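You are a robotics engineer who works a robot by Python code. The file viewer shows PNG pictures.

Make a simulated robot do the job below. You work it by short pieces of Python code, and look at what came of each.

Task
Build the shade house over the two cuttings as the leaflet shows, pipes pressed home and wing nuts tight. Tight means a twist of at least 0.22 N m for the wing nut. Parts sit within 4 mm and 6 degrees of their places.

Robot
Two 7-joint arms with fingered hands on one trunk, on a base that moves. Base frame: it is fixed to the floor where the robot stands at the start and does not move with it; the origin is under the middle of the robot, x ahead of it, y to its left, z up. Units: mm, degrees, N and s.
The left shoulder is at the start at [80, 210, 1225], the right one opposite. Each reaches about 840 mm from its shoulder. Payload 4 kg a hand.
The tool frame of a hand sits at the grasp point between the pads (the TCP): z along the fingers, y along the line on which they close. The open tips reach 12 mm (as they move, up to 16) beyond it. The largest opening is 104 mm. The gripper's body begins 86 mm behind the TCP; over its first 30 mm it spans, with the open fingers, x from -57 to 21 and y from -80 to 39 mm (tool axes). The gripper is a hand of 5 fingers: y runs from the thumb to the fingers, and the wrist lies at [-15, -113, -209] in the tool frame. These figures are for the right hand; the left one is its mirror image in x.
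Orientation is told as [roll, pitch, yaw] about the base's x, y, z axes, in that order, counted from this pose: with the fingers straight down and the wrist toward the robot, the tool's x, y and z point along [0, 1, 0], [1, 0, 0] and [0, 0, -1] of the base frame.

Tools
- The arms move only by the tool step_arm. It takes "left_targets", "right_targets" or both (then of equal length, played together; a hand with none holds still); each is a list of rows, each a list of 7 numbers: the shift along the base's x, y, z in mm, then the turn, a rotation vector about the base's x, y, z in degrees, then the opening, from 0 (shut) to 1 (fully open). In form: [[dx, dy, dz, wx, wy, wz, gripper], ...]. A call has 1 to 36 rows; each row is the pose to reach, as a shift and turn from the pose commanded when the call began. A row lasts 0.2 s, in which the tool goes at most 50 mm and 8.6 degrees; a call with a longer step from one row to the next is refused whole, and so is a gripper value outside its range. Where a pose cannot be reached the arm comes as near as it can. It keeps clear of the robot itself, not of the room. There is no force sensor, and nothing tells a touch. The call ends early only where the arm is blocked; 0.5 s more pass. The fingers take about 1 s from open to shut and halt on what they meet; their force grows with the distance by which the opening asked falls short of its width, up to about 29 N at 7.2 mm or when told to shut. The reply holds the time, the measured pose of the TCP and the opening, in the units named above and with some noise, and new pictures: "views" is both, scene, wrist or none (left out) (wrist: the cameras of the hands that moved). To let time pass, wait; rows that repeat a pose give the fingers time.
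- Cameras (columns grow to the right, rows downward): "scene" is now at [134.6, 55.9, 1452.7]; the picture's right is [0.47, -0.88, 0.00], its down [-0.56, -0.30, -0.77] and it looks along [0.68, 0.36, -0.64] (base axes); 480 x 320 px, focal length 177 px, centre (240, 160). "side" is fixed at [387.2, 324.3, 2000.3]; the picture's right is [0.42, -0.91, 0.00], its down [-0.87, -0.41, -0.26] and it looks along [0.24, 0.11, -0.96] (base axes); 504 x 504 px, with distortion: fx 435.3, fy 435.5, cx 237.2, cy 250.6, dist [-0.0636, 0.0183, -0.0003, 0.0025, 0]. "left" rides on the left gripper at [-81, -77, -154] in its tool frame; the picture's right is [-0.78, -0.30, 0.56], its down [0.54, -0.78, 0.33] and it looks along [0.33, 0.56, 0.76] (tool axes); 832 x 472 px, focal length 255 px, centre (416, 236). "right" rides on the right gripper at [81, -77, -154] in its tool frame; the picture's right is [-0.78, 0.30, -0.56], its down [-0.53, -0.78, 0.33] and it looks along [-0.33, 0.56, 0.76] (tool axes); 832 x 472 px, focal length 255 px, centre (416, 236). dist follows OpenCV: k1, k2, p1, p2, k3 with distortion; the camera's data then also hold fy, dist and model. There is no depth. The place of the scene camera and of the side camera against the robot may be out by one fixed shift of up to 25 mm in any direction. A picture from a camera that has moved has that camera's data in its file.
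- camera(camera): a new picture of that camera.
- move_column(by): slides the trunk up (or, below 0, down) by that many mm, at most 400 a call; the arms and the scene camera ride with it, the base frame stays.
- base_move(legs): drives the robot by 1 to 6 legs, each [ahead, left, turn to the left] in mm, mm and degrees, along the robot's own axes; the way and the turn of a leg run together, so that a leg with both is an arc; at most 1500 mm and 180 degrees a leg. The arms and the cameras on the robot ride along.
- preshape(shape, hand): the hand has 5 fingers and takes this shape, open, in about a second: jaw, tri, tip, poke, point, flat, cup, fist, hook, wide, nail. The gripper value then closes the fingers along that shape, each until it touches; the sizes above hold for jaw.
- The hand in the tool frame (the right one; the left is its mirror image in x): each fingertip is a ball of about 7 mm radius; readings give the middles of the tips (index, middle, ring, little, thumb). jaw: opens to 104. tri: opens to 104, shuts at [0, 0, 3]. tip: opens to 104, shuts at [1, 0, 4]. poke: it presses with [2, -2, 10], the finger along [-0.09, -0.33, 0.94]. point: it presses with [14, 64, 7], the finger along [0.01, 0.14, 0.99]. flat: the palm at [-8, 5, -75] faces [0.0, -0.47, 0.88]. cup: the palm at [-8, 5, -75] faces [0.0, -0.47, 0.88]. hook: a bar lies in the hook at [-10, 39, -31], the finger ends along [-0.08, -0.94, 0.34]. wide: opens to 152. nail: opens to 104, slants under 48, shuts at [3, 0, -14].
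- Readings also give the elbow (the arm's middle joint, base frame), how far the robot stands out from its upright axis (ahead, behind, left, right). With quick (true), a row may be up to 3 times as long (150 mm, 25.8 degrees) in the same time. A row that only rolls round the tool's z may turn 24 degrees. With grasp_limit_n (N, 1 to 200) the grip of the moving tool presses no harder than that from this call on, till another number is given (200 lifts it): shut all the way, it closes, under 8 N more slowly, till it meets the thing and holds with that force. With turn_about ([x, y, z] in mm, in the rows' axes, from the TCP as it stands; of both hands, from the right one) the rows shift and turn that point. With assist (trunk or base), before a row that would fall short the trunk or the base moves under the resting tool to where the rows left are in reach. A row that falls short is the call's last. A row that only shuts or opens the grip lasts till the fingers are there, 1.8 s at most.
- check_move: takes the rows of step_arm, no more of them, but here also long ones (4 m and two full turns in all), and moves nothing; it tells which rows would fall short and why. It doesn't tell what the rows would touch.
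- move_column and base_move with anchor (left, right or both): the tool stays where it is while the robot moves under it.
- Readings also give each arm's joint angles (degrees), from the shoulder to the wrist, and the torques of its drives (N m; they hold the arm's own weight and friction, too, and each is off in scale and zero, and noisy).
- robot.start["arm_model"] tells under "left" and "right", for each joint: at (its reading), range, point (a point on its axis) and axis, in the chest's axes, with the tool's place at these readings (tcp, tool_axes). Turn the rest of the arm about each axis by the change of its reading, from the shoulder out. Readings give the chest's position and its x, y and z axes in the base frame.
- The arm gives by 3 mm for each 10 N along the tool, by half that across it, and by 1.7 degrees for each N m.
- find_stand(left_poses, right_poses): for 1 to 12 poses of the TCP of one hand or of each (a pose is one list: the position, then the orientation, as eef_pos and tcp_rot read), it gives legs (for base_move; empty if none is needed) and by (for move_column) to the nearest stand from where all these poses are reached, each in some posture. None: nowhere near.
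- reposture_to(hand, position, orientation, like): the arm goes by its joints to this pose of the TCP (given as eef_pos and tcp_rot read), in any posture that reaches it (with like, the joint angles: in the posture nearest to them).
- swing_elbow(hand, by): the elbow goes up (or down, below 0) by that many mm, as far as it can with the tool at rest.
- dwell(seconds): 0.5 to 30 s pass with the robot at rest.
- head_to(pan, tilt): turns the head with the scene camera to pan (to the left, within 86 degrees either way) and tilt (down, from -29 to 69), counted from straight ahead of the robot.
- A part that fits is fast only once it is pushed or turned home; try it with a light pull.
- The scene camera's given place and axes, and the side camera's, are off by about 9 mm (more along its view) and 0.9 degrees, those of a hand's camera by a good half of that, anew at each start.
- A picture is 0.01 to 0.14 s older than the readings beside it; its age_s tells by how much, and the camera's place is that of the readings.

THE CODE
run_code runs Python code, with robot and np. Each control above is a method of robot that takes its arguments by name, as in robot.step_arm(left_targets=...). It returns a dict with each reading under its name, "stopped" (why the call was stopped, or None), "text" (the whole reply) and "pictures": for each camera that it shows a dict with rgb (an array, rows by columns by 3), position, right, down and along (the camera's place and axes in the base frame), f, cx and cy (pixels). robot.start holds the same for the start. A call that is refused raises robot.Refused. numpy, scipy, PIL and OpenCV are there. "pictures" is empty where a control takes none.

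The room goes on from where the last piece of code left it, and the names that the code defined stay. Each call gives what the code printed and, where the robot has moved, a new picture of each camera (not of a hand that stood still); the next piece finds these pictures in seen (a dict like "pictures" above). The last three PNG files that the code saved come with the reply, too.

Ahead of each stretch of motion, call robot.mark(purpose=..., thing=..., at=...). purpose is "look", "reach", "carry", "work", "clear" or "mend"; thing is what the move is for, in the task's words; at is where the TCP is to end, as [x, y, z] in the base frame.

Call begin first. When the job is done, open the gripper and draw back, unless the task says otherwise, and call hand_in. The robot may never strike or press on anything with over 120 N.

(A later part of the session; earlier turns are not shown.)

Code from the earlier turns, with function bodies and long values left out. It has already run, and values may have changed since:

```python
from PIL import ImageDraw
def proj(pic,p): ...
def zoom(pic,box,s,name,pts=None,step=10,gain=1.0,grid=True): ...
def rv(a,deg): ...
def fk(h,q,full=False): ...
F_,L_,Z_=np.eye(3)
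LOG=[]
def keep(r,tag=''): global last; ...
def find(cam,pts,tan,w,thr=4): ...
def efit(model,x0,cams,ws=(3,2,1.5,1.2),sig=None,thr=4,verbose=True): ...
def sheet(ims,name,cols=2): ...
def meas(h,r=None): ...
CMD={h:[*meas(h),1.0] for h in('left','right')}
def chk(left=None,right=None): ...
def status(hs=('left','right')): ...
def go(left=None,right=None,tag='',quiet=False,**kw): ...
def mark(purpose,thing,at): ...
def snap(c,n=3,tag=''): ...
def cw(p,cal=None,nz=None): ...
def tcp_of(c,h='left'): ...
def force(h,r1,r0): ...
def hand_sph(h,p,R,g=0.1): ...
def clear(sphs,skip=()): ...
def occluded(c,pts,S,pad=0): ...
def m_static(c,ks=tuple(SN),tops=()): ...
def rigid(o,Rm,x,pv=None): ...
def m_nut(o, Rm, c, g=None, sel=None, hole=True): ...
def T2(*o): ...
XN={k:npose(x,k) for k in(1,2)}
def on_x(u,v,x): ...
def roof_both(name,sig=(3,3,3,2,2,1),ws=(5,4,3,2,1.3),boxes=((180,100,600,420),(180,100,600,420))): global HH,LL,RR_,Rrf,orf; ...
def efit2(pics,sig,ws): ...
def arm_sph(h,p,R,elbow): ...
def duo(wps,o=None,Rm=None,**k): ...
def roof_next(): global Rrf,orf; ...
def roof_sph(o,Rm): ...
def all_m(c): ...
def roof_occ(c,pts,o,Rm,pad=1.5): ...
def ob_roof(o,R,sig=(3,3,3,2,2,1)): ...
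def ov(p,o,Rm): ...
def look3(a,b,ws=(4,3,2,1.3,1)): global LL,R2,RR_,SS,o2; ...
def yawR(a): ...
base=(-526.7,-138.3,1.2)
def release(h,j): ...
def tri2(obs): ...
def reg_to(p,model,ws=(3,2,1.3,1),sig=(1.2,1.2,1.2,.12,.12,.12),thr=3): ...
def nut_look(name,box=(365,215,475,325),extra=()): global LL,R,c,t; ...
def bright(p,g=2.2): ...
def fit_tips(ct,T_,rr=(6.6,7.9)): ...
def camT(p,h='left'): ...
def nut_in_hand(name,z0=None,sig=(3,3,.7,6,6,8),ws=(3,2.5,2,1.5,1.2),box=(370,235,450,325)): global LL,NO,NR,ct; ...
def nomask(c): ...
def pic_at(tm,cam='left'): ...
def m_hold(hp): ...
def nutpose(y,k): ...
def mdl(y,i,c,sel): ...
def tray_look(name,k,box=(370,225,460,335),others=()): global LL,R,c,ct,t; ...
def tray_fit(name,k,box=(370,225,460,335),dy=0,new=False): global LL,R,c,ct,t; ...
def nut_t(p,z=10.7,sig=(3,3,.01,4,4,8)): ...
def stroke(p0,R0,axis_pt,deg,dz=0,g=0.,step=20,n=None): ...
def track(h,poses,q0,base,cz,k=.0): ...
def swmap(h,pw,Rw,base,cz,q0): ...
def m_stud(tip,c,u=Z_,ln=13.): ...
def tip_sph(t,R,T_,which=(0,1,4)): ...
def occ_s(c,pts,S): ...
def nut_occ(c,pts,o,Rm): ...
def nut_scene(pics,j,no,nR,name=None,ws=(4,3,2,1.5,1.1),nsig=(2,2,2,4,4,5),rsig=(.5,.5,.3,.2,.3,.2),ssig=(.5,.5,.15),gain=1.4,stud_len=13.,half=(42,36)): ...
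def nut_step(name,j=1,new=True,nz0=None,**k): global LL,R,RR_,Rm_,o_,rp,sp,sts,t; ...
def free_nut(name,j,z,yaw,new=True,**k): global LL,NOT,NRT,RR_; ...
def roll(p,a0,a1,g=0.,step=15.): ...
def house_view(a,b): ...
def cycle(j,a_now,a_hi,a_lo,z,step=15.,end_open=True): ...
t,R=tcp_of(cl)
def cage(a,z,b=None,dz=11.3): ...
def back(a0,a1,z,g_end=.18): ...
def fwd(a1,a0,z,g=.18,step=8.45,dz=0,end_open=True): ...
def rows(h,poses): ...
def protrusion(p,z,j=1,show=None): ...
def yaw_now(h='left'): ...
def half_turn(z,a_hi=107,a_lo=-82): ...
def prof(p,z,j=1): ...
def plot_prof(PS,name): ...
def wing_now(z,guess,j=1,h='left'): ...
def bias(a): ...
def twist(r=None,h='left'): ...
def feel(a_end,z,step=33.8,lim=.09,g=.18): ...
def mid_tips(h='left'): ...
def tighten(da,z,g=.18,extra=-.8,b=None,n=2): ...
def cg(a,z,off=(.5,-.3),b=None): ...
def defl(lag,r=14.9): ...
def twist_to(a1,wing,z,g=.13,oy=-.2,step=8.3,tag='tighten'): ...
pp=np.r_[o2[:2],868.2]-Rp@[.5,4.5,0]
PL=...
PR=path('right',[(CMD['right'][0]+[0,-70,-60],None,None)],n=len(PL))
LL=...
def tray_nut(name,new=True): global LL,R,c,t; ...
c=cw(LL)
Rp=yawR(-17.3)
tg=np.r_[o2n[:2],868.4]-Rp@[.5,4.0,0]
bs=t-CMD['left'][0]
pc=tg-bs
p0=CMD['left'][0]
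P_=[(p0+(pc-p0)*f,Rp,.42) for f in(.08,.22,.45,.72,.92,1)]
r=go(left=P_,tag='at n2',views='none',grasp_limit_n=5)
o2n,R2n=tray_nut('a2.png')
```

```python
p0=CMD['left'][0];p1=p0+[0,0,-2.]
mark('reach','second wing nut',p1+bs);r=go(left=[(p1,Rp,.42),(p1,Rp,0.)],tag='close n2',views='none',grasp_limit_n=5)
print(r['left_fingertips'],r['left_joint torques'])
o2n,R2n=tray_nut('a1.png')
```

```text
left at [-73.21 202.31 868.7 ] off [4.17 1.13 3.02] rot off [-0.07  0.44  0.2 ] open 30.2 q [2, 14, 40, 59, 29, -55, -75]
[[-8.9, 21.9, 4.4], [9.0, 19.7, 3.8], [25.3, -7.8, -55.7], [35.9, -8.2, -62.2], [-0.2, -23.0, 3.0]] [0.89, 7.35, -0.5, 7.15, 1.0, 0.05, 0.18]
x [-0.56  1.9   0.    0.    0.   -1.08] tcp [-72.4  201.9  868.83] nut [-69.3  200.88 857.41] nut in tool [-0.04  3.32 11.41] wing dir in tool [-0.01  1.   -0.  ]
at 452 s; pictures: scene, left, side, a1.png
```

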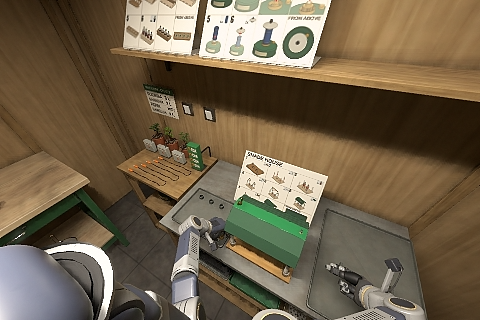

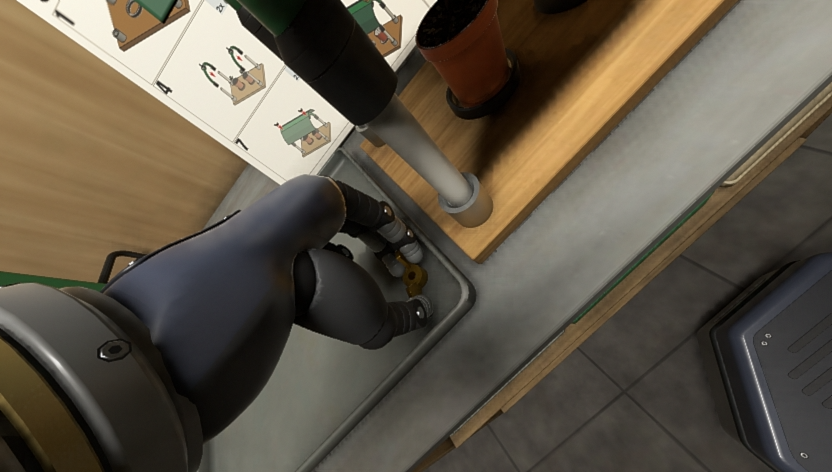

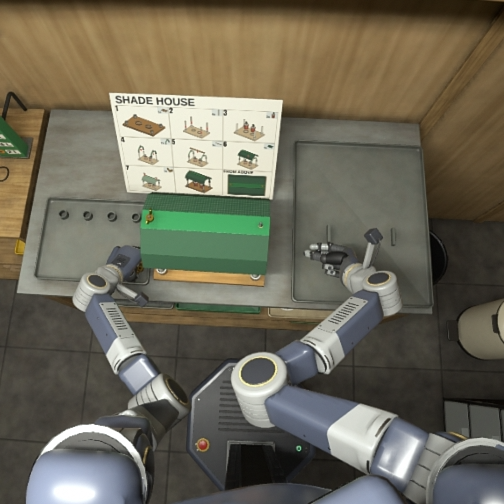

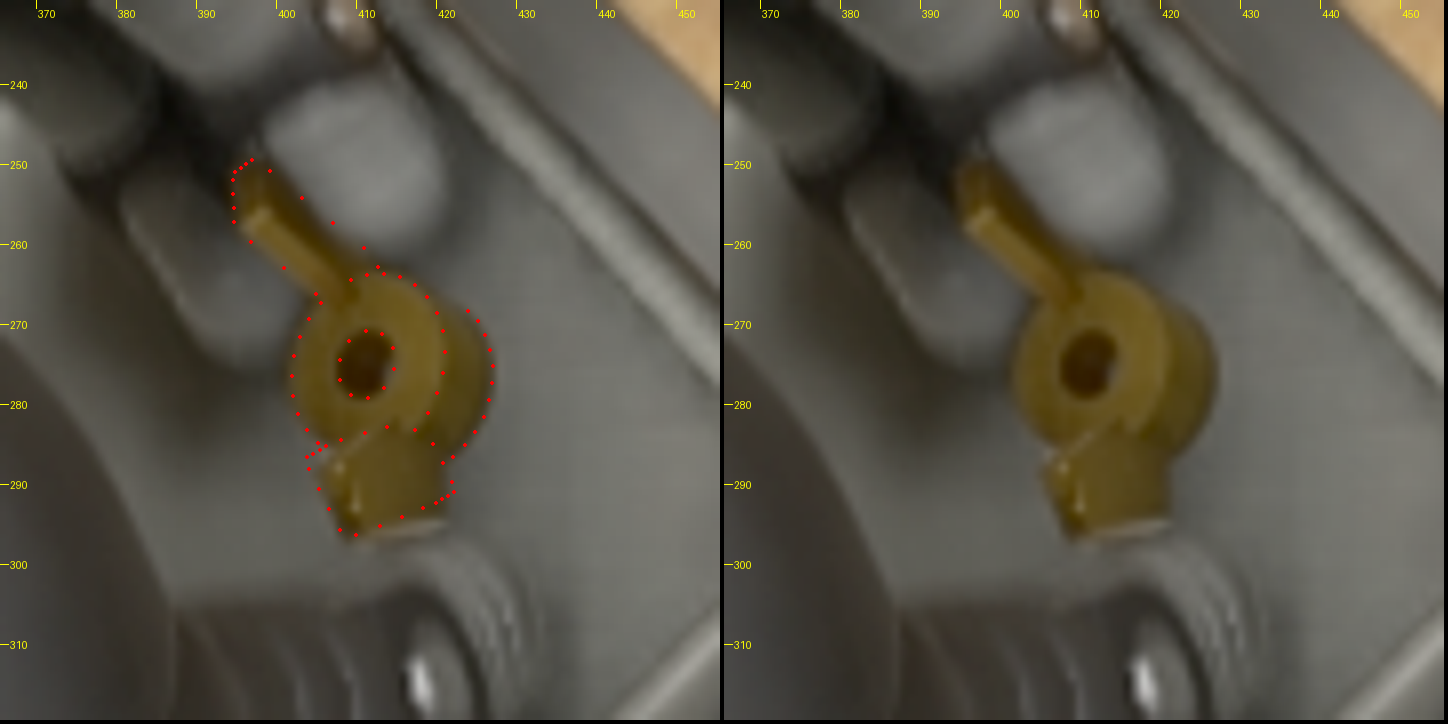

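```python
o2n,R2n=tray_nut('a2.png')
```

```text
x [-0.93  1.78 -0.    0.    0.01 -0.1 ] tcp [-72.37 201.91 868.95] nut [-69.67 200.77 857.4 ] nut in tool [-0.27  2.97 11.54] wing dir in tool [ 0.01  1.   -0.  ]
at 453 s; pictures: a2.png
```

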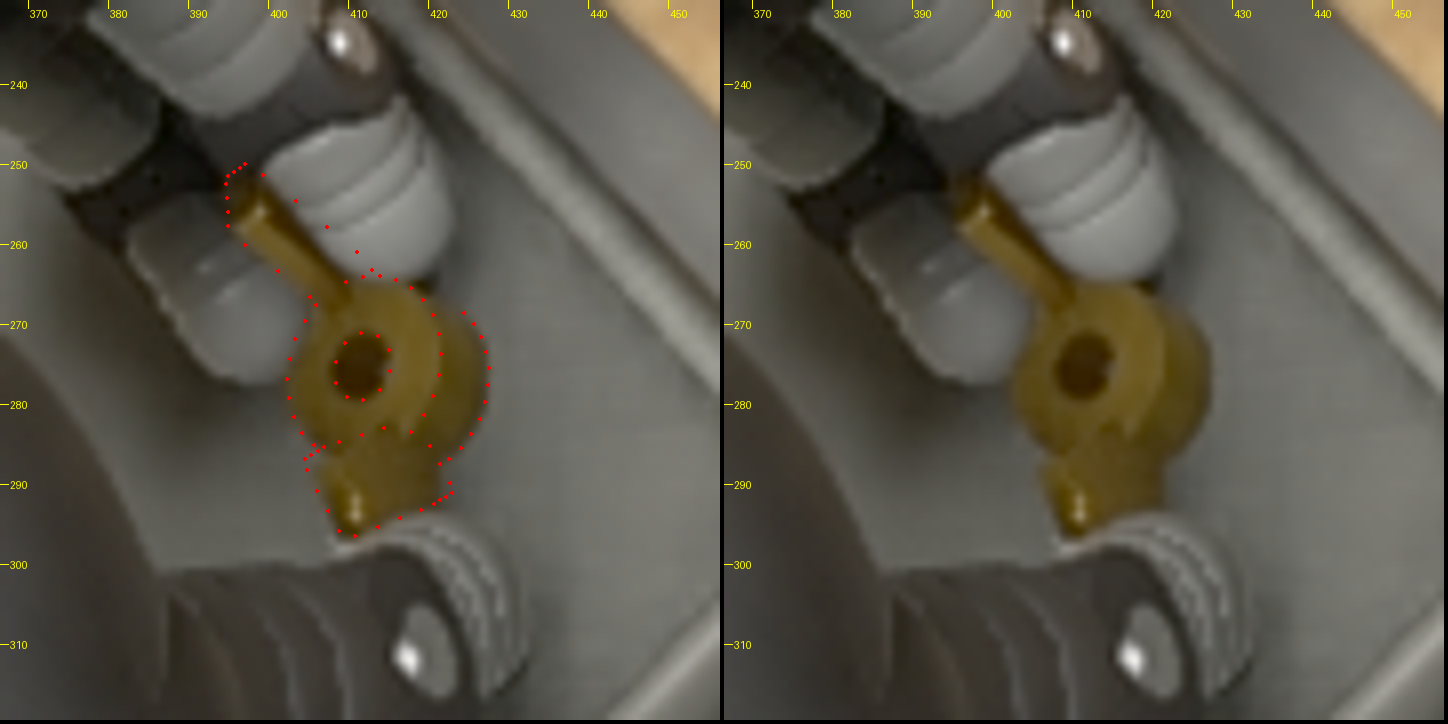

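```python
p0=CMD['left'][0]
P_=[(p0+d,Rp,0.) for d in([0,0,2],[0,0,7],[0,1,15],[-1,2,23],[-2,3,29])]
mark('carry','second wing nut',[-6.4,-115.6,1110]);r=go(left=P_,tag='lift n2',views='none')
print(r['left_fingertips'])
LL=bright(snap('left',12),1.5);NO,NR=nut_t(LL,z=10.8);ct=camT(LL);print(NO,NR)
sheet([zoom(ct,(370,235,450,325),8,None,pts=proj(ct,m_nut(NO,NR,ct)[0]),gain=1.6),zoom(ct,(370,235,450,325),8,None,gain=1.6)],'a1.png')
res,_=swmap('right',*CMD['right'][:2],base,1457,last['right_joint angles'])
for k in sorted(res):
    q=res[k][2];print(k,res[k][0],q,(rv(Z_,base[2])@fk('right',q,True)[2][3]+[base[0],base[1],1457]).round())
SRp=np.array([-9.,-116,1123])
for a_end in(90,70,50,-90,-110,-130):
    W_=[(np.array([-85,214,940.]),Rp,0.),(np.array([-95,235,1040.]),Rp,0.),(np.array([-70,215,1140.]),Rp,0.),(SRp+[0,0,25],yawR(-15),0.),(SRp,yawR(-15),0.),(SRp-[0,0,18],yawR(a_end),0.)]
    print(a_end,end=' ');chk(left=W_)
```

```text
left at [-76.82 205.63 896.8 ] off [2.55 1.44 2.12] rot off [-0.07  0.44  0.1 ] open 16.1 q [2, 12, 40, 66, 28, -59, -71]
[[-7.7, 11.9, 2.5], [8.6, 13.7, 5.5], [25.4, -5.9, -61.0], [36.9, -6.8, -68.3], [-0.3, -15.9, 2.4]]
fit [-1.02 -1.82  0.    1.94 -7.13 -0.38] med px 0.40 n=69
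[(array([-7.6, 13. ,  3.7]), np.float64(7.4)), (array([  0.3, -16.4,   2.7]), np.float64(8.2))]
[-1.59  0.44 10.74] [[ 0.    0.99  0.12]
 [ 1.   -0.01  0.03]
 [ 0.03  0.12 -0.99]]
-180 -31 [   3.   93. -178.   94.  -32.  -36.  -68.] [-147. -359. 1493.]
-160 -19 [  15.   91. -166.   94.  -27.  -30.  -88.] [-155. -425. 1482.]
-140 -6 [  28.   87. -153.   94.  -15.  -25. -115.] [-181. -492. 1459.]
-120 6 [  40.   79. -141.   94.    5.  -24. -151.] [-221. -545. 1415.]
-100 -1 [  52.   68. -130.   94.   22.  -27.  173.] [-278. -578. 1356.]
-80 27 [  62.   54. -120.   94.   31.  -35.  145.] [-338. -574. 1288.]
-60 35 [  71.   42. -112.   94.   33.  -42.  126.] [-391. -548. 1239.]
-40 28 [  79.   27. -104.   94.   31.  -51.  108.] [-434. -490. 1192.]
-20 22 [  85.   17. -100.   94.   28.  -56.   96.] [-454. -441. 1171.]
0 -61 [ 168.    1. -167.   94.   21.  -63.   79.] [-469. -350. 1157.]
20 24 [-83.  17. 100.  94.  13. -68.  61.] [-455. -256. 1171.]
40 30 [-77.  27. 104.  94.   7. -70.  49.] [-435. -207. 1192.]
60 35 [-68.  42. 112.  94.  -2. -70.  33.] [-389. -149. 1239.]
80 29 [-62.  52. 118.  94.  -8. -69.  21.] [-351. -124. 1280.]
120 8 [-40.  77. 139.  94. -25. -60. -13.] [-231. -144. 1405.]
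140 -4 [-28.  85. 151.  94. -30. -53. -28.] [-187. -194. 1449.]
160 -18 [-15.  91. 165.  94. -33. -46. -45.] [-159. -260. 1482.]
180 -31 [ -1.  93. 178.  94. -33. -38. -62.] [-147. -337. 1493.]
90 every row is in reach
left fingertips at the last pose, as now bent (base frame): [[691.0, 423.0, 1104.0], [675.0, 419.0, 1102.0], [667.0, 394.0, 1168.0], [656.0, 388.0, 1175.0], [694.0, 394.0, 1105.0]]
70 every row is in reach
left fingertips at the last pose, as now bent (base frame): [[696.0, 421.0, 1104.0], [679.0, 422.0, 1102.0], [663.0, 402.0, 1168.0], [651.0, 400.0, 1175.0], [689.0, 393.0, 1105.0]]
50 every row is in reach
left fingertips at the last pose, as now bent (base frame): [[699.0, 418.0, 1104.0], [685.0, 424.0, 1102.0], [663.0, 411.0, 1168.0], [651.0, 414.0, 1175.0], [683.0, 393.0, 1105.0]]
-90 every row is in reach
left fingertips at the last pose, as now bent (base frame): [[685.0, 395.0, 1104.0], [701.0, 399.0, 1102.0], [709.0, 424.0, 1168.0], [720.0, 429.0, 1175.0], [682.0, 424.0, 1105.0]]
-110 every row is in reach
left fingertips at the last pose, as now bent (base frame): [[681.0, 396.0, 1104.0], [697.0, 395.0, 1102.0], [713.0, 416.0, 1168.0], [725.0, 417.0, 1175.0], [687.0, 425.0, 1105.0]]
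-130 every row is in reach
left fingertips at the last pose, as now bent (base frame): [[677.0, 400.0, 1104.0], [691.0, 393.0, 1102.0], [714.0, 407.0, 1168.0], [725.0, 404.0, 1175.0], [693.0, 424.0, 1105.0]]
at 454 s; pictures: scene, left, side, a1.png
```

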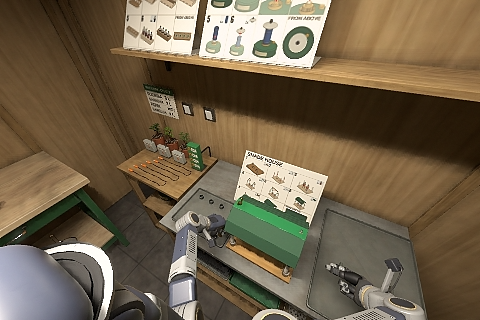

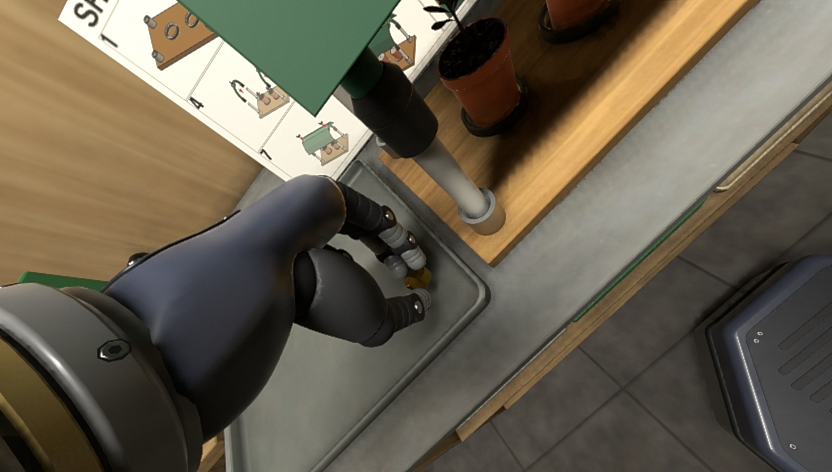

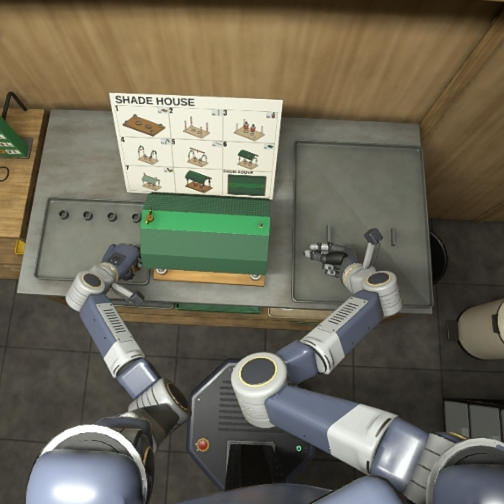

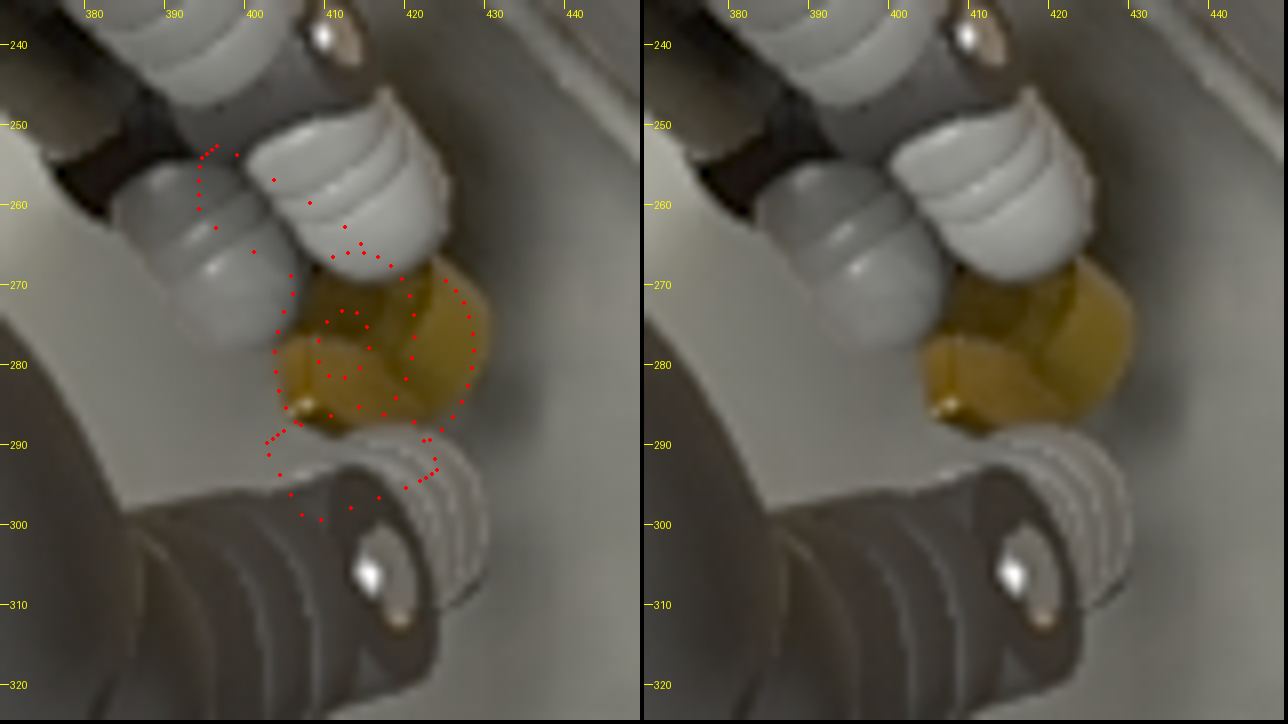

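```python
LL=bright(snap('left',12),1.5);ct=camT(LL)
R0_=np.c_[[0,1,0],[1,0,0],[0,0,-1.]];res=[]
for px in(-50,-35,-20,20,35,50):
  for py in(-15,0,15):
    sel={};o_=np.array([0,1.,10.7]);o1,R1=rigid(o_,R0_,np.array([0,0,0,px,py,0.]),o_+R0_@[0,0,5])
    pv=o1+R1@[0,0,5]
    def occ_ok(pts): return ~occluded(ct,pts,np.array([[-7.7,12.5,3,7.2],[-7.7,16,-6,7.4],[-7.7,20,-15,7.5],[8.6,13.7,5.5,7],[0,-16,2.5,8],[0,-19,-6,8.5]]))
    def mdl(x,c):
        p_,t_=m_nut(*rigid(o1,R1,x,pv),c,sel=sel)
        if 'oc' not in sel: sel['oc']=occ_ok(p_)
        return p_[sel['oc']],t_[sel['oc']]
    try:
        x=efit(mdl,np.zeros(6),[ct],ws=(4,3,2,1.5,1.2),sig=np.array([3,3,1.5,12,12,10.]),thr=1.5,verbose=False)
    except Exception as e: continue
    pts,tan=mdl(x,ct);e,n_,ok=find(ct,pts,tan,1.5,1.5);sc=np.mean(ok&(np.abs(((proj(ct,pts)-e)*n_).sum(1))<.5))
    res.append((sc,len(pts),*rigid(o1,R1,x,pv),pts))
res.sort(key=lambda a:-a[0])
for s in res[:5]: print(round(s[0],2),s[1],s[2],'axis',s[3][:,2],'wing',s[3][:,0])
bx=(380,245,445,310)
sheet([zoom(ct,bx,11,None,pts=proj(ct,res[0][4]),gain=1.6),zoom(ct,bx,11,None,gain=1.6)],'a2.png')
```

```text
0.67 60 [-1.63 -0.78 10.53] axis [-0.07  0.37 -0.93] wing [0.06 0.93 0.37]
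0.62 65 [-2.77 -0.15 10.86] axis [-0.02  0.37 -0.93] wing [-0.27  0.89  0.36]
0.57 61 [ -7.7  -10.48  -3.63] axis [-0.01  0.73 -0.68] wing [-0.02  0.68  0.73]
0.54 67 [-0.65  0.69 12.63] axis [-0.09  0.36 -0.93] wing [0.02 0.93 0.36]
0.52 69 [-1.09 -2.76  8.7 ] axis [-0.31  0.71 -0.63] wing [-0.24  0.58  0.77]
at 454 s; pictures: a2.png
```

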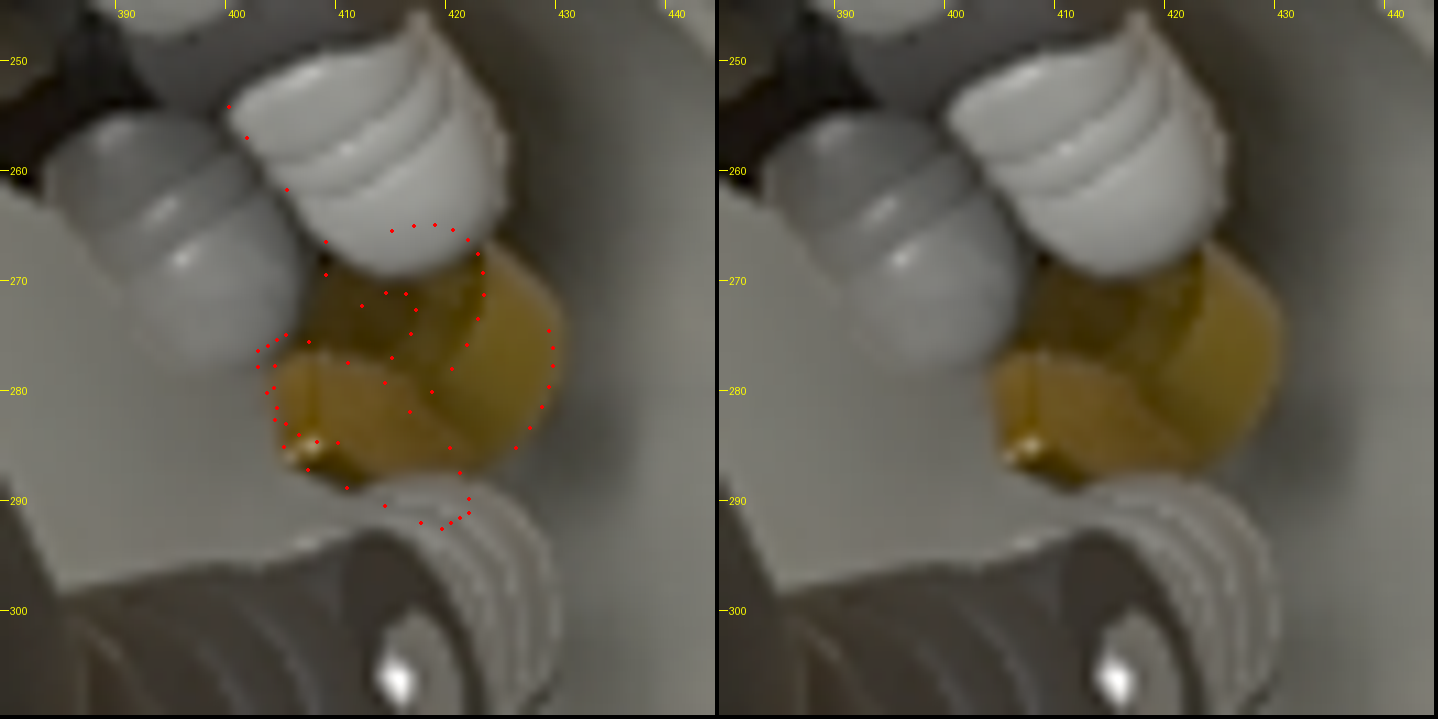

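```python
print(sorted({(p['rd'].get('left_shape'),p['rd'].get('right_shape')) for p in LOG if 'rd' in p and 'left_shape' in p['rd']}))
ims=[];seenT={}
for p in LOG:
    rd=p['rd']
    if p['cam']=='left' and 'time' in rd and (301<rd['time']<320 or rd['time']>450.5): seenT[rd['time']]=p
for k,p in seenT.items():
    rd=p['rd'];print(k,rd['left_opening'],meas('left',rd)[0],rd['left_fingertips'],rd['left_joint torques'])
    im=zoom(p,(375,235,445,320),5,None,gain=1.8);ImageDraw.Draw(im).text((150,400),str(k),fill=(255,0,0));ims.append(im)
sheet(ims,'a1.png',cols=5)
```

```text
[('jaw', 'jaw'), ('tip', 'tri'), ('tri', 'jaw'), ('tri', 'tri'), ('tri', 'wide')]
302.1 44.7 [-91.16 362.5  870.  ] [[-8.9, 28.4, 4.0], [9.5, 29.4, 4.6], [25.6, -6.9, -54.8], [36.7, -8.0, -62.0], [0.3, -29.7, 3.7]] [0.9, 10.05, 1.73, 6.61, -1.23, 0.11, 0.17]
304.3 17.8 [-91.7  363.05 869.1 ] [[-8.8, 15.0, 3.6], [8.6, 16.0, 3.2], [24.5, -6.6, -59.0], [35.5, -8.8, -64.7], [0.0, -17.7, 3.1]] [1.18, 10.02, 1.54, 6.49, -1.08, -0.02, 0.18]
305.7 16.0 [-79.09 358.74 881.1 ] [[-8.6, 13.6, 4.0], [8.6, 16.0, 3.2], [25.1, -4.7, -63.9], [35.8, -6.3, -69.0], [-1.5, -18.0, 2.5]] [0.61, 11.26, 2.17, 6.11, -0.99, 0.09, 0.16]
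307.7 16.7 [-79.  358.7 881. ] [[-8.6, 13.6, 4.0], [8.6, 16.0, 3.2], [25.1, -4.7, -63.9], [35.8, -6.3, -69.0], [-2.4, -17.8, 2.7]] [0.93, 10.69, 1.72, 6.38, -1.14, 0.01, 0.24]
309.7 17.6 [-79.  358.7 881. ] [[-8.6, 13.6, 4.0], [7.4, 16.3, 4.4], [25.1, -4.7, -63.9], [35.8, -6.3, -69.0], [-0.9, -17.4, 3.7]] [0.63, 10.46, 1.46, 6.64, -1.1, 0.06, 0.19]
312.6 17.6 [ -79.3  359.8 1039.8] [[-8.6, 13.6, 4.0], [7.4, 16.3, 4.4], [25.1, -4.7, -63.9], [35.8, -6.3, -69.0], [-0.9, -17.4, 3.7]] [0.79, 11.23, 2.12, 6.67, -0.98, -0.07, 0.16]
315.8 17.6 [   0.78  132.08 1124.7 ] [[-8.6, 13.6, 4.0], [7.4, 16.3, 4.4], [25.1, -4.7, -63.9], [35.8, -6.3, -69.0], [-0.9, -17.4, 3.7]] [0.99, 13.31, -2.06, 5.75, -1.02, -0.35, 0.16]
316.9 17.6 [  -0.96  130.74 1117.8 ] [[-8.6, 13.6, 4.0], [7.4, 16.3, 4.4], [25.1, -4.7, -63.9], [35.8, -6.3, -69.0], [-0.9, -17.4, 3.7]] [1.21, 13.74, -1.57, 5.54, -1.13, -0.11, 0.23]
317.6 17.6 [  -0.65  132.02 1117.4 ] [[-8.6, 13.6, 4.0], [7.4, 16.3, 4.4], [25.1, -4.7, -63.9], [35.8, -6.3, -69.0], [-0.9, -17.4, 3.7]] [1.18, 12.99, -2.02, 5.54, -1.16, -0.23, 0.17]
318.5 14.9 [   0.93  130.61 1110.9 ] [[-9.6, 14.2, 4.8], [10.4, 15.3, 4.3], [25.1, -4.7, -63.9], [35.8, -6.3, -69.0], [-1.9, -16.4, 3.4]] [1.2, 13.73, -1.57, 5.39, -1.04, -0.26, 0.19]
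451.3 43.8 [-73.81 201.37 870.8 ] [[-9.4, 29.2, 4.2], [9.3, 29.4, 4.3], [25.3, -7.8, -55.7], [35.9, -8.2, -62.2], [0.7, -29.4, 3.1]] [0.73, 7.24, -0.48, 6.99, 0.73, -0.01, 0.21]
452.2 30.2 [-73.21 202.31 868.7 ] [[-8.9, 21.9, 4.4], [9.0, 19.7, 3.8], [25.3, -7.8, -55.7], [35.9, -8.2, -62.2], [-0.2, -23.0, 3.0]] [0.89, 7.35, -0.5, 7.15, 1.0, 0.05, 0.18]
454.1 16.1 [-76.82 205.63 896.8 ] [[-7.7, 11.9, 2.5], [8.6, 13.7, 5.5], [25.4, -5.9, -61.0], [36.9, -6.8, -68.3], [-0.3, -15.9, 2.4]] [1.31, 7.73, -0.39, 8.2, 0.99, 0.05, 0.25]
at 454 s; pictures: a1.png
```

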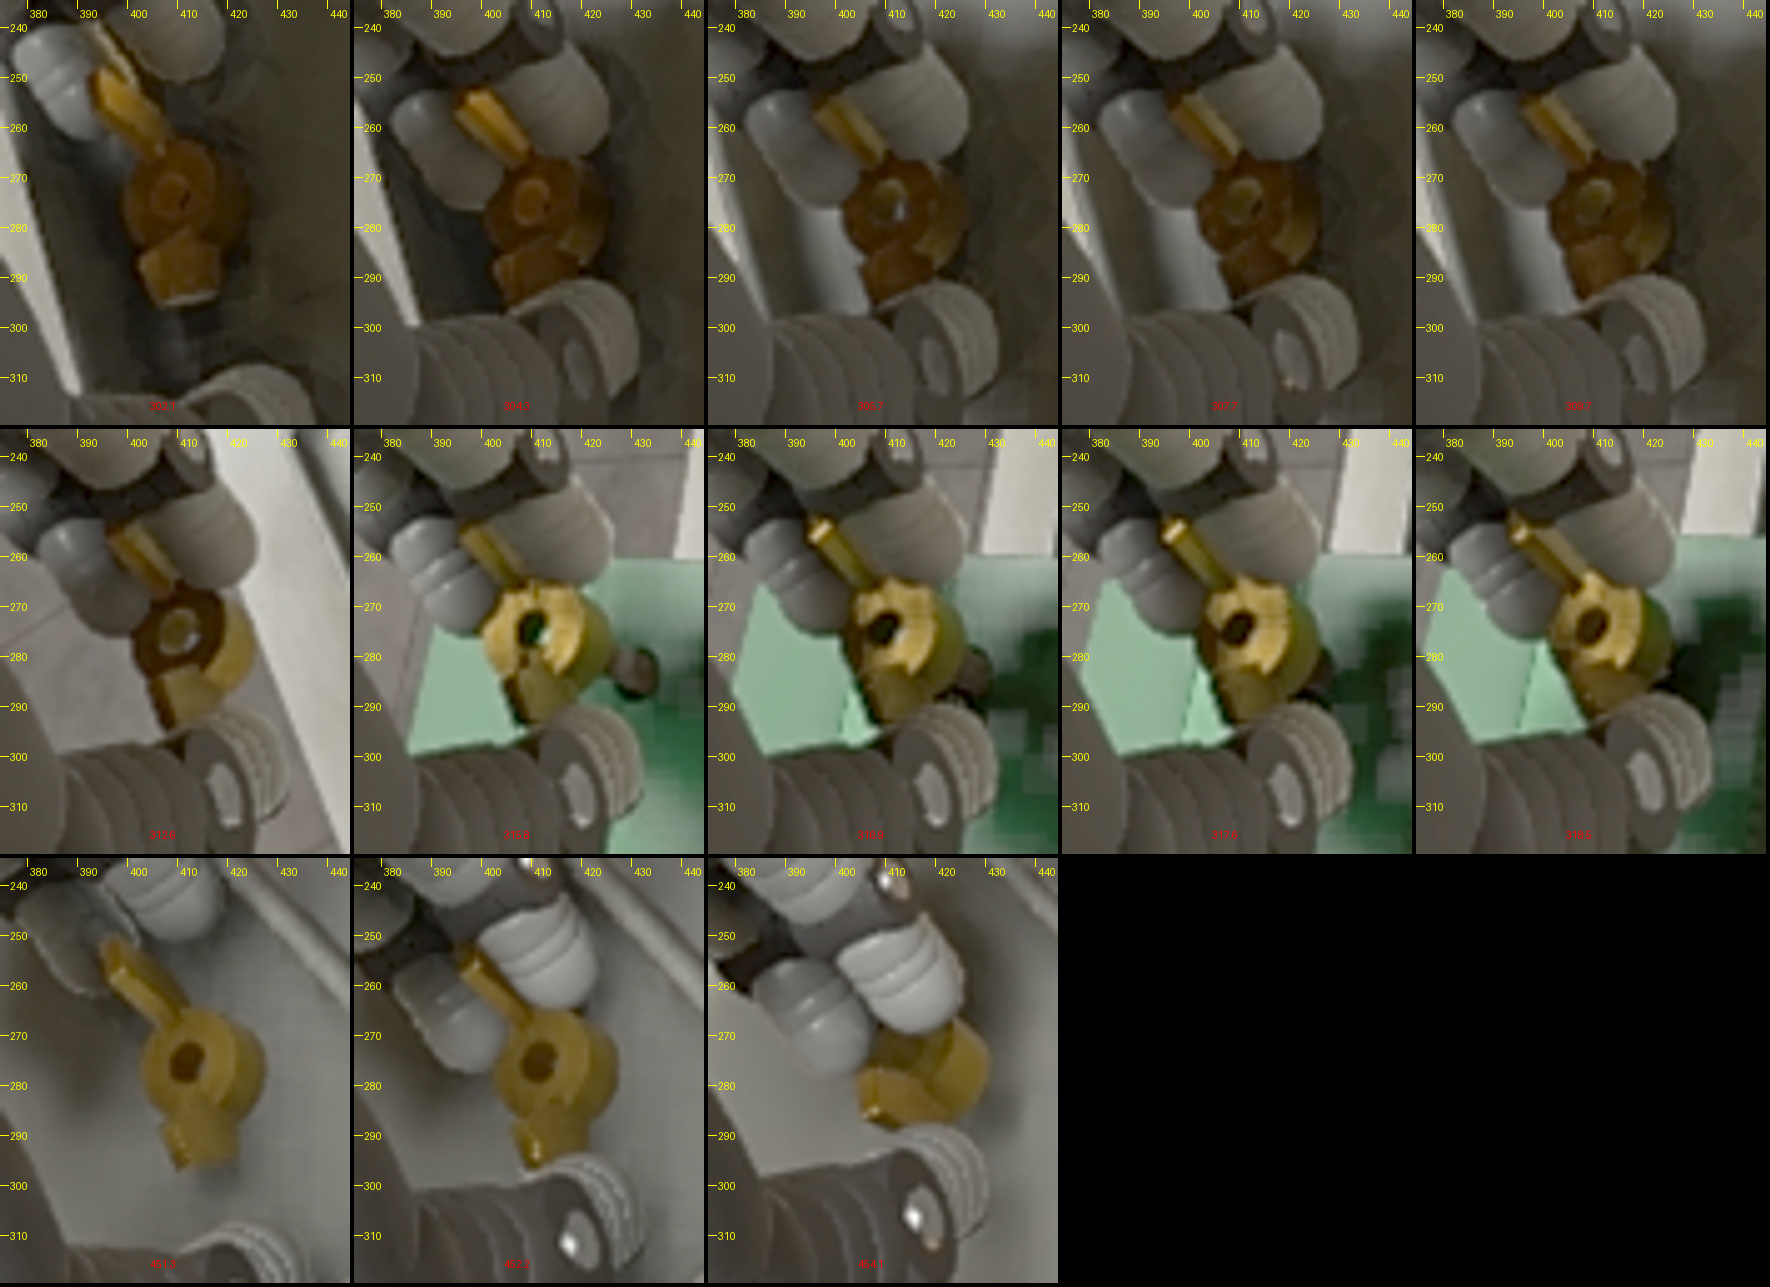

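```python
p0=CMD['left'][0];pd=np.array([-68.,208,867.2])
P_=[(p0+(pd-p0)*np.array([fx,fx,fz]),Rp,0.) for fx,fz in((.25,.12),(.6,.35),(.9,.62),(1,.85),(1,.96),(1,1))]
pe=pd+Rp@[0,-4,0]
P_+=[(pd,Rp,0.),(pd,Rp,.42),(pe,Rp,.42)]
clear([hand_sph('left',p+[3,0,2],R_,g) for p,R_,g in P_])
mark('mend','second wing nut',pd);r=go(left=P_,tag='down n2',views='none')
print(r['left_fingertips'],r['left_joint torques'])
t_,R_=meas('left');XN[2]=(np.r_[(t_+R_@[-1,2.6,0])[:2],857.4],XN[2][1])
o2n,R2n=tray_nut('a2.png')
```

```text
{'bench': (-1, 5, 0), 'roof': (33, 5, 12), 'archL': (35, 0, 8), 'pipeFL': (40, 0, 8)}
left at [-67.22 207.96 869.4 ] off [ 4.6  -1.23  2.2 ] rot off [-0.07  0.44  0.1 ] open 43.7 q [3, 16, 42, 58, 27, -56, -77]
[[-8.1, 29.4, 3.7], [9.0, 28.7, 4.3], [24.7, -6.8, -56.3], [37.3, -6.3, -63.3], [-0.4, -29.2, 2.8]] [1.26, 8.35, -0.19, 6.76, 0.95, 0.06, 0.21]
x [ 3.31 -0.16 -0.    0.    0.    8.2 ] tcp [-65.91 208.03 869.22] nut [-61.72 206.08 857.4 ] nut in tool [-0.6   4.64 11.8 ] wing dir in tool [ 0.15  0.99 -0.01]
at 457 s; pictures: scene, left, side, a2.png
```

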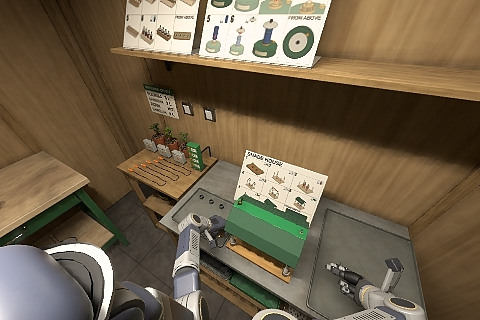

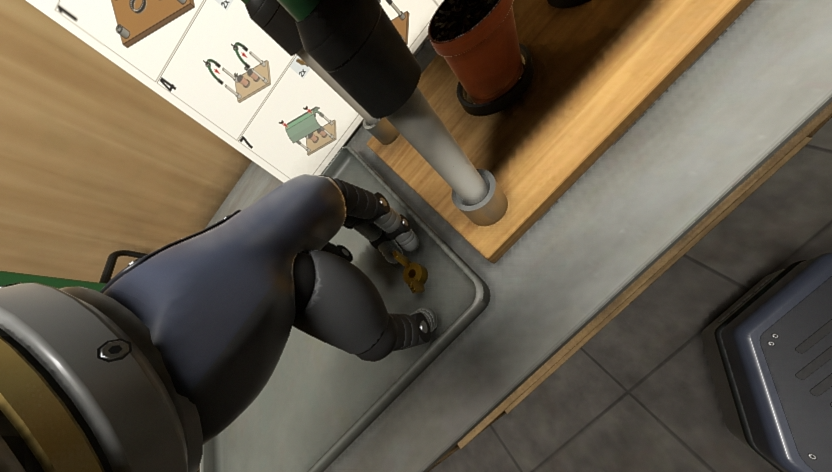

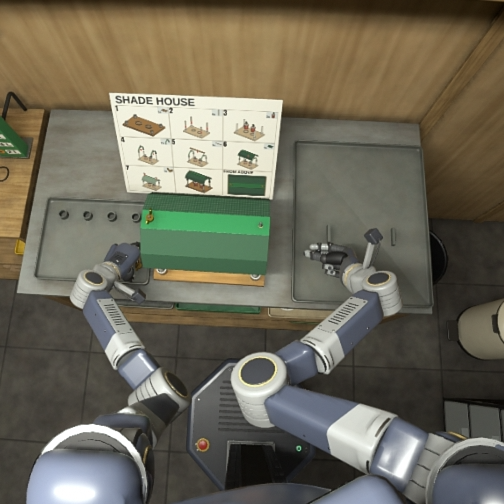

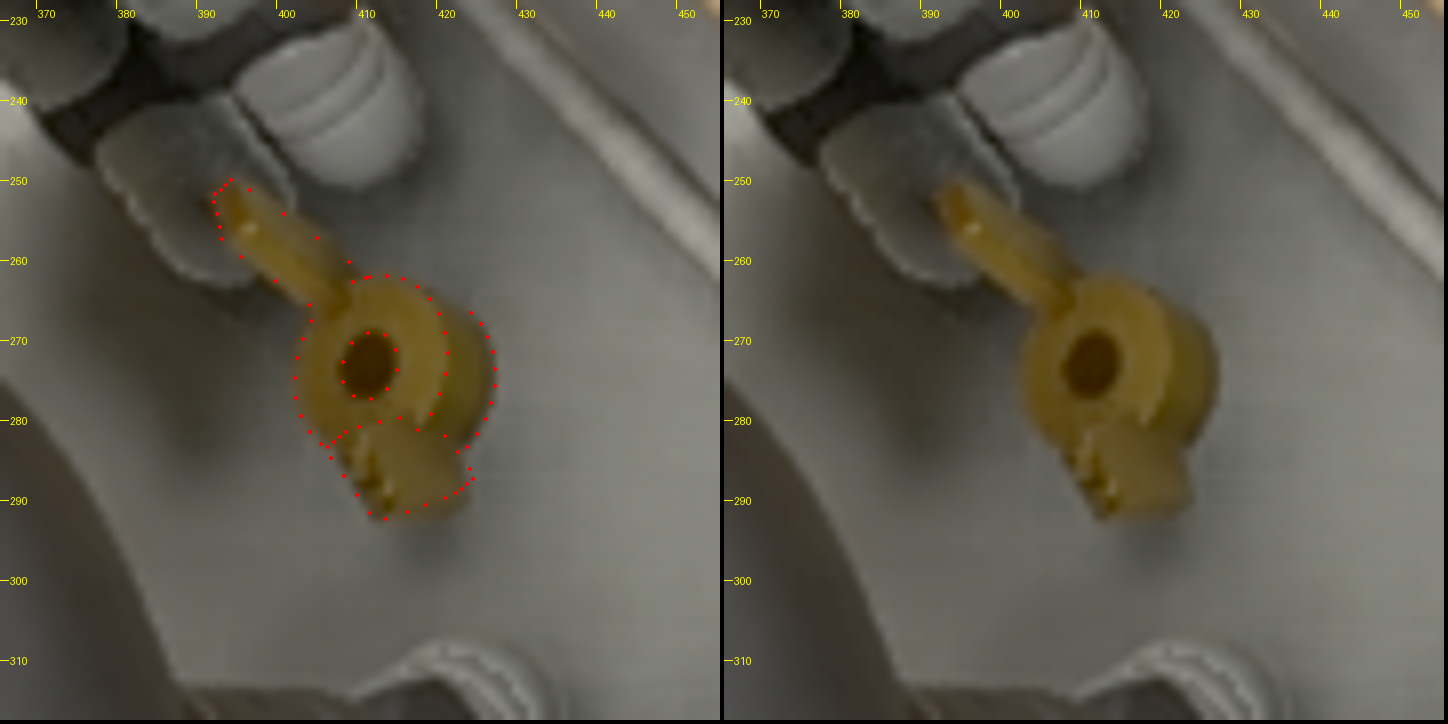

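```python
XN[2]=(o2n,R2n);r_pre=last
Rp=yawR(-9.);p0=CMD['left'][0];p1=p0+yawR(-17.3)@[.5,.8,0];p1[2]=863.4
mark('mend','second wing nut',p1+[4,-1,2]);r=go(left=[((p0+p1)/2,yawR(-13),.42),(p1,Rp,.42)],tag='at n2b',views='none')
print(r['left_fingertips'],r['left_joint torques'],force('left',r,r_pre))
o2n,R2n=tray_nut('a1.png')
```

```text
left at [-66.7  209.48 865.6 ] off [4.21 0.05 2.2 ] rot off [-0.17  0.23  0.1 ] open 44.7 q [-1, 13, 43, 60, 27, -49, -67]
[[-8.1, 29.4, 3.7], [7.2, 29.6, 2.8], [24.5, -6.7, -55.3], [36.7, -7.5, -61.8], [-0.4, -29.2, 2.8]] [1.33, 6.95, -0.43, 7.1, 0.68, 0.15, 0.17] [-1.51  0.84  0.54]
x [-0.2  -0.33 -0.    0.   -0.   -0.75] tcp [-65.1  208.92 866.68] nut [-61.92 205.74 857.39] nut in tool [-2.63  3.63  9.29] wing dir in tool [-0.  1.  0.]
at 458 s; pictures: scene, left, side, a1.png
```

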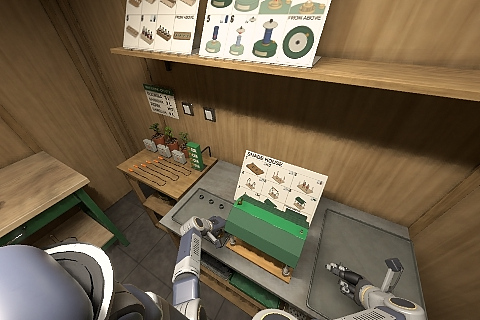

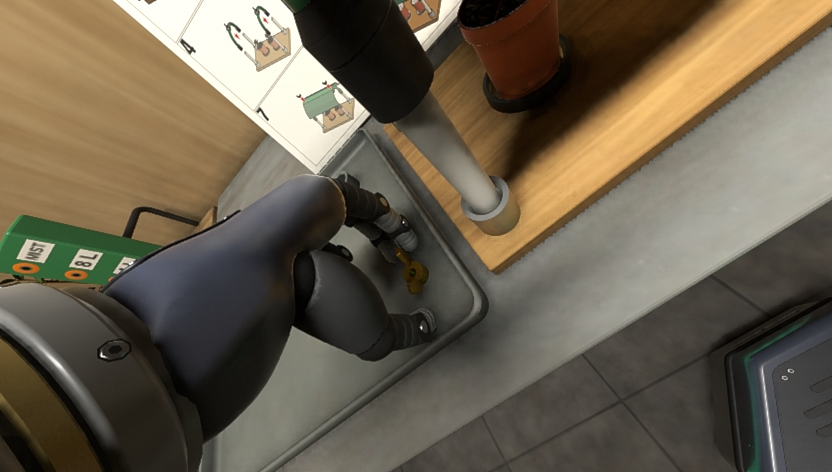

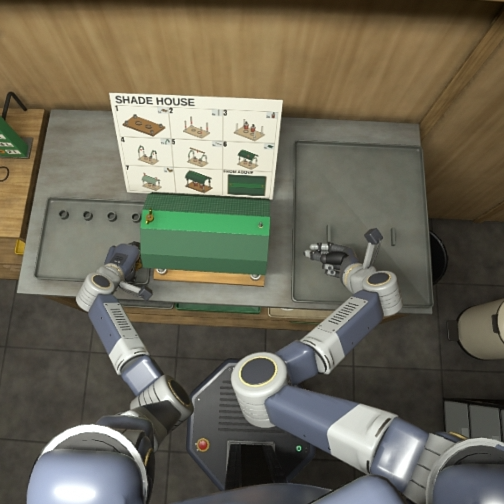

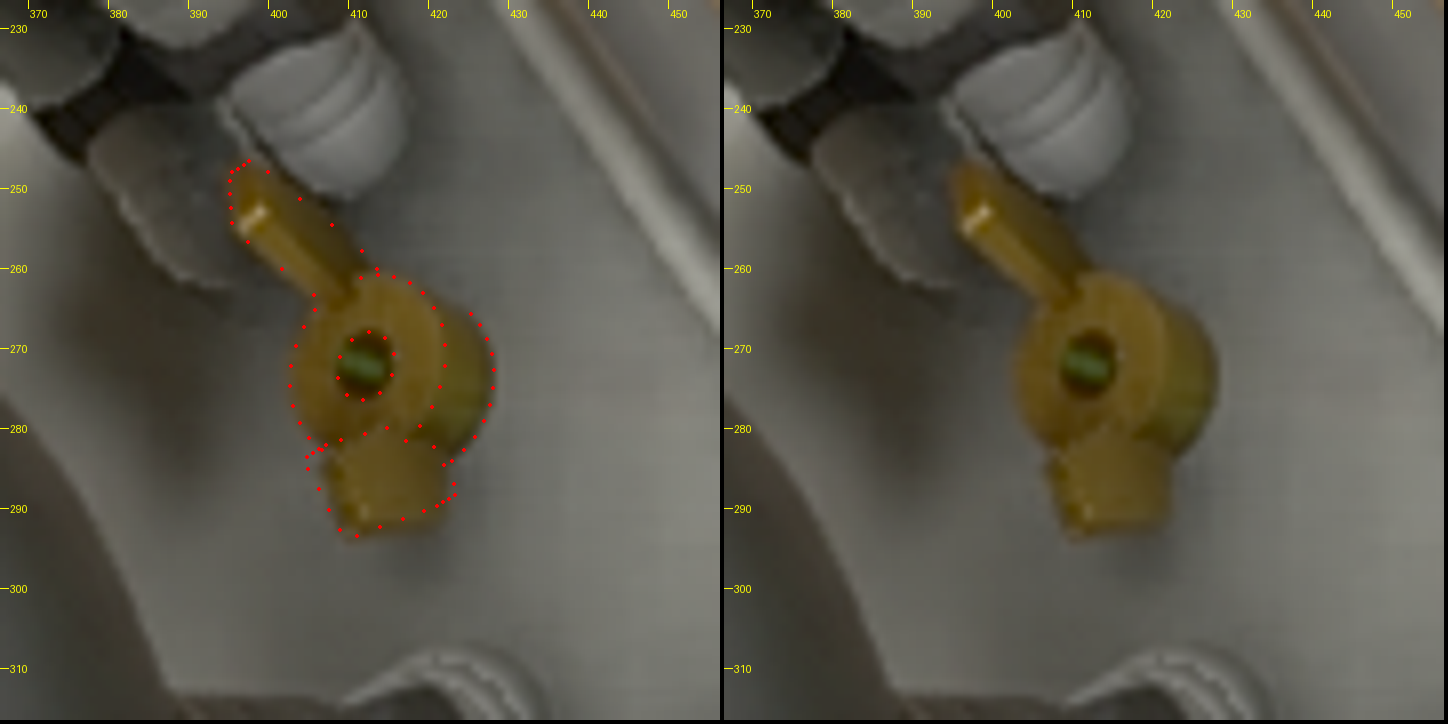

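```python
p0=CMD['left'][0];p1=p0+Rp@[-2.2,0,-.3]
mark('mend','second wing nut',p1+[4,-1,2]);r=go(left=[(p1,Rp,.42),(p1,Rp,.42),(p1,Rp,0.),(p1,Rp,0.),(p1,Rp,0.),(p1,Rp,0.)],tag='close n2b',views='none',grasp_limit_n=5)
print(r['left_fingertips'],r['left_joint torques'],force('left',r,r_pre))
LL=bright(snap('left',12),1.5)
sheet([zoom(seenT[304.3],(375,235,445,320),8,None,gain=1.8),zoom(LL,(375,235,445,320),8,None,gain=1.3)],'a2.png')
```

```text
left at [-66.62 207.82 866.9 ] off [4.63 0.57 3.2 ] rot off [-0.08  0.11  0.  ] open 17.9 q [-1, 13, 43, 60, 27, -49, -67]
[[-8.7, 14.4, 3.8], [9.2, 14.3, 4.2], [24.5, -6.7, -55.3], [36.7, -7.5, -61.8], [0.2, -20.4, 3.2]] [0.99, 5.64, -0.01, 5.55, 0.29, -0.03, 0.15] [-1.3   0.69 -3.84]
at 460 s; pictures: scene, left, side, a2.png
```

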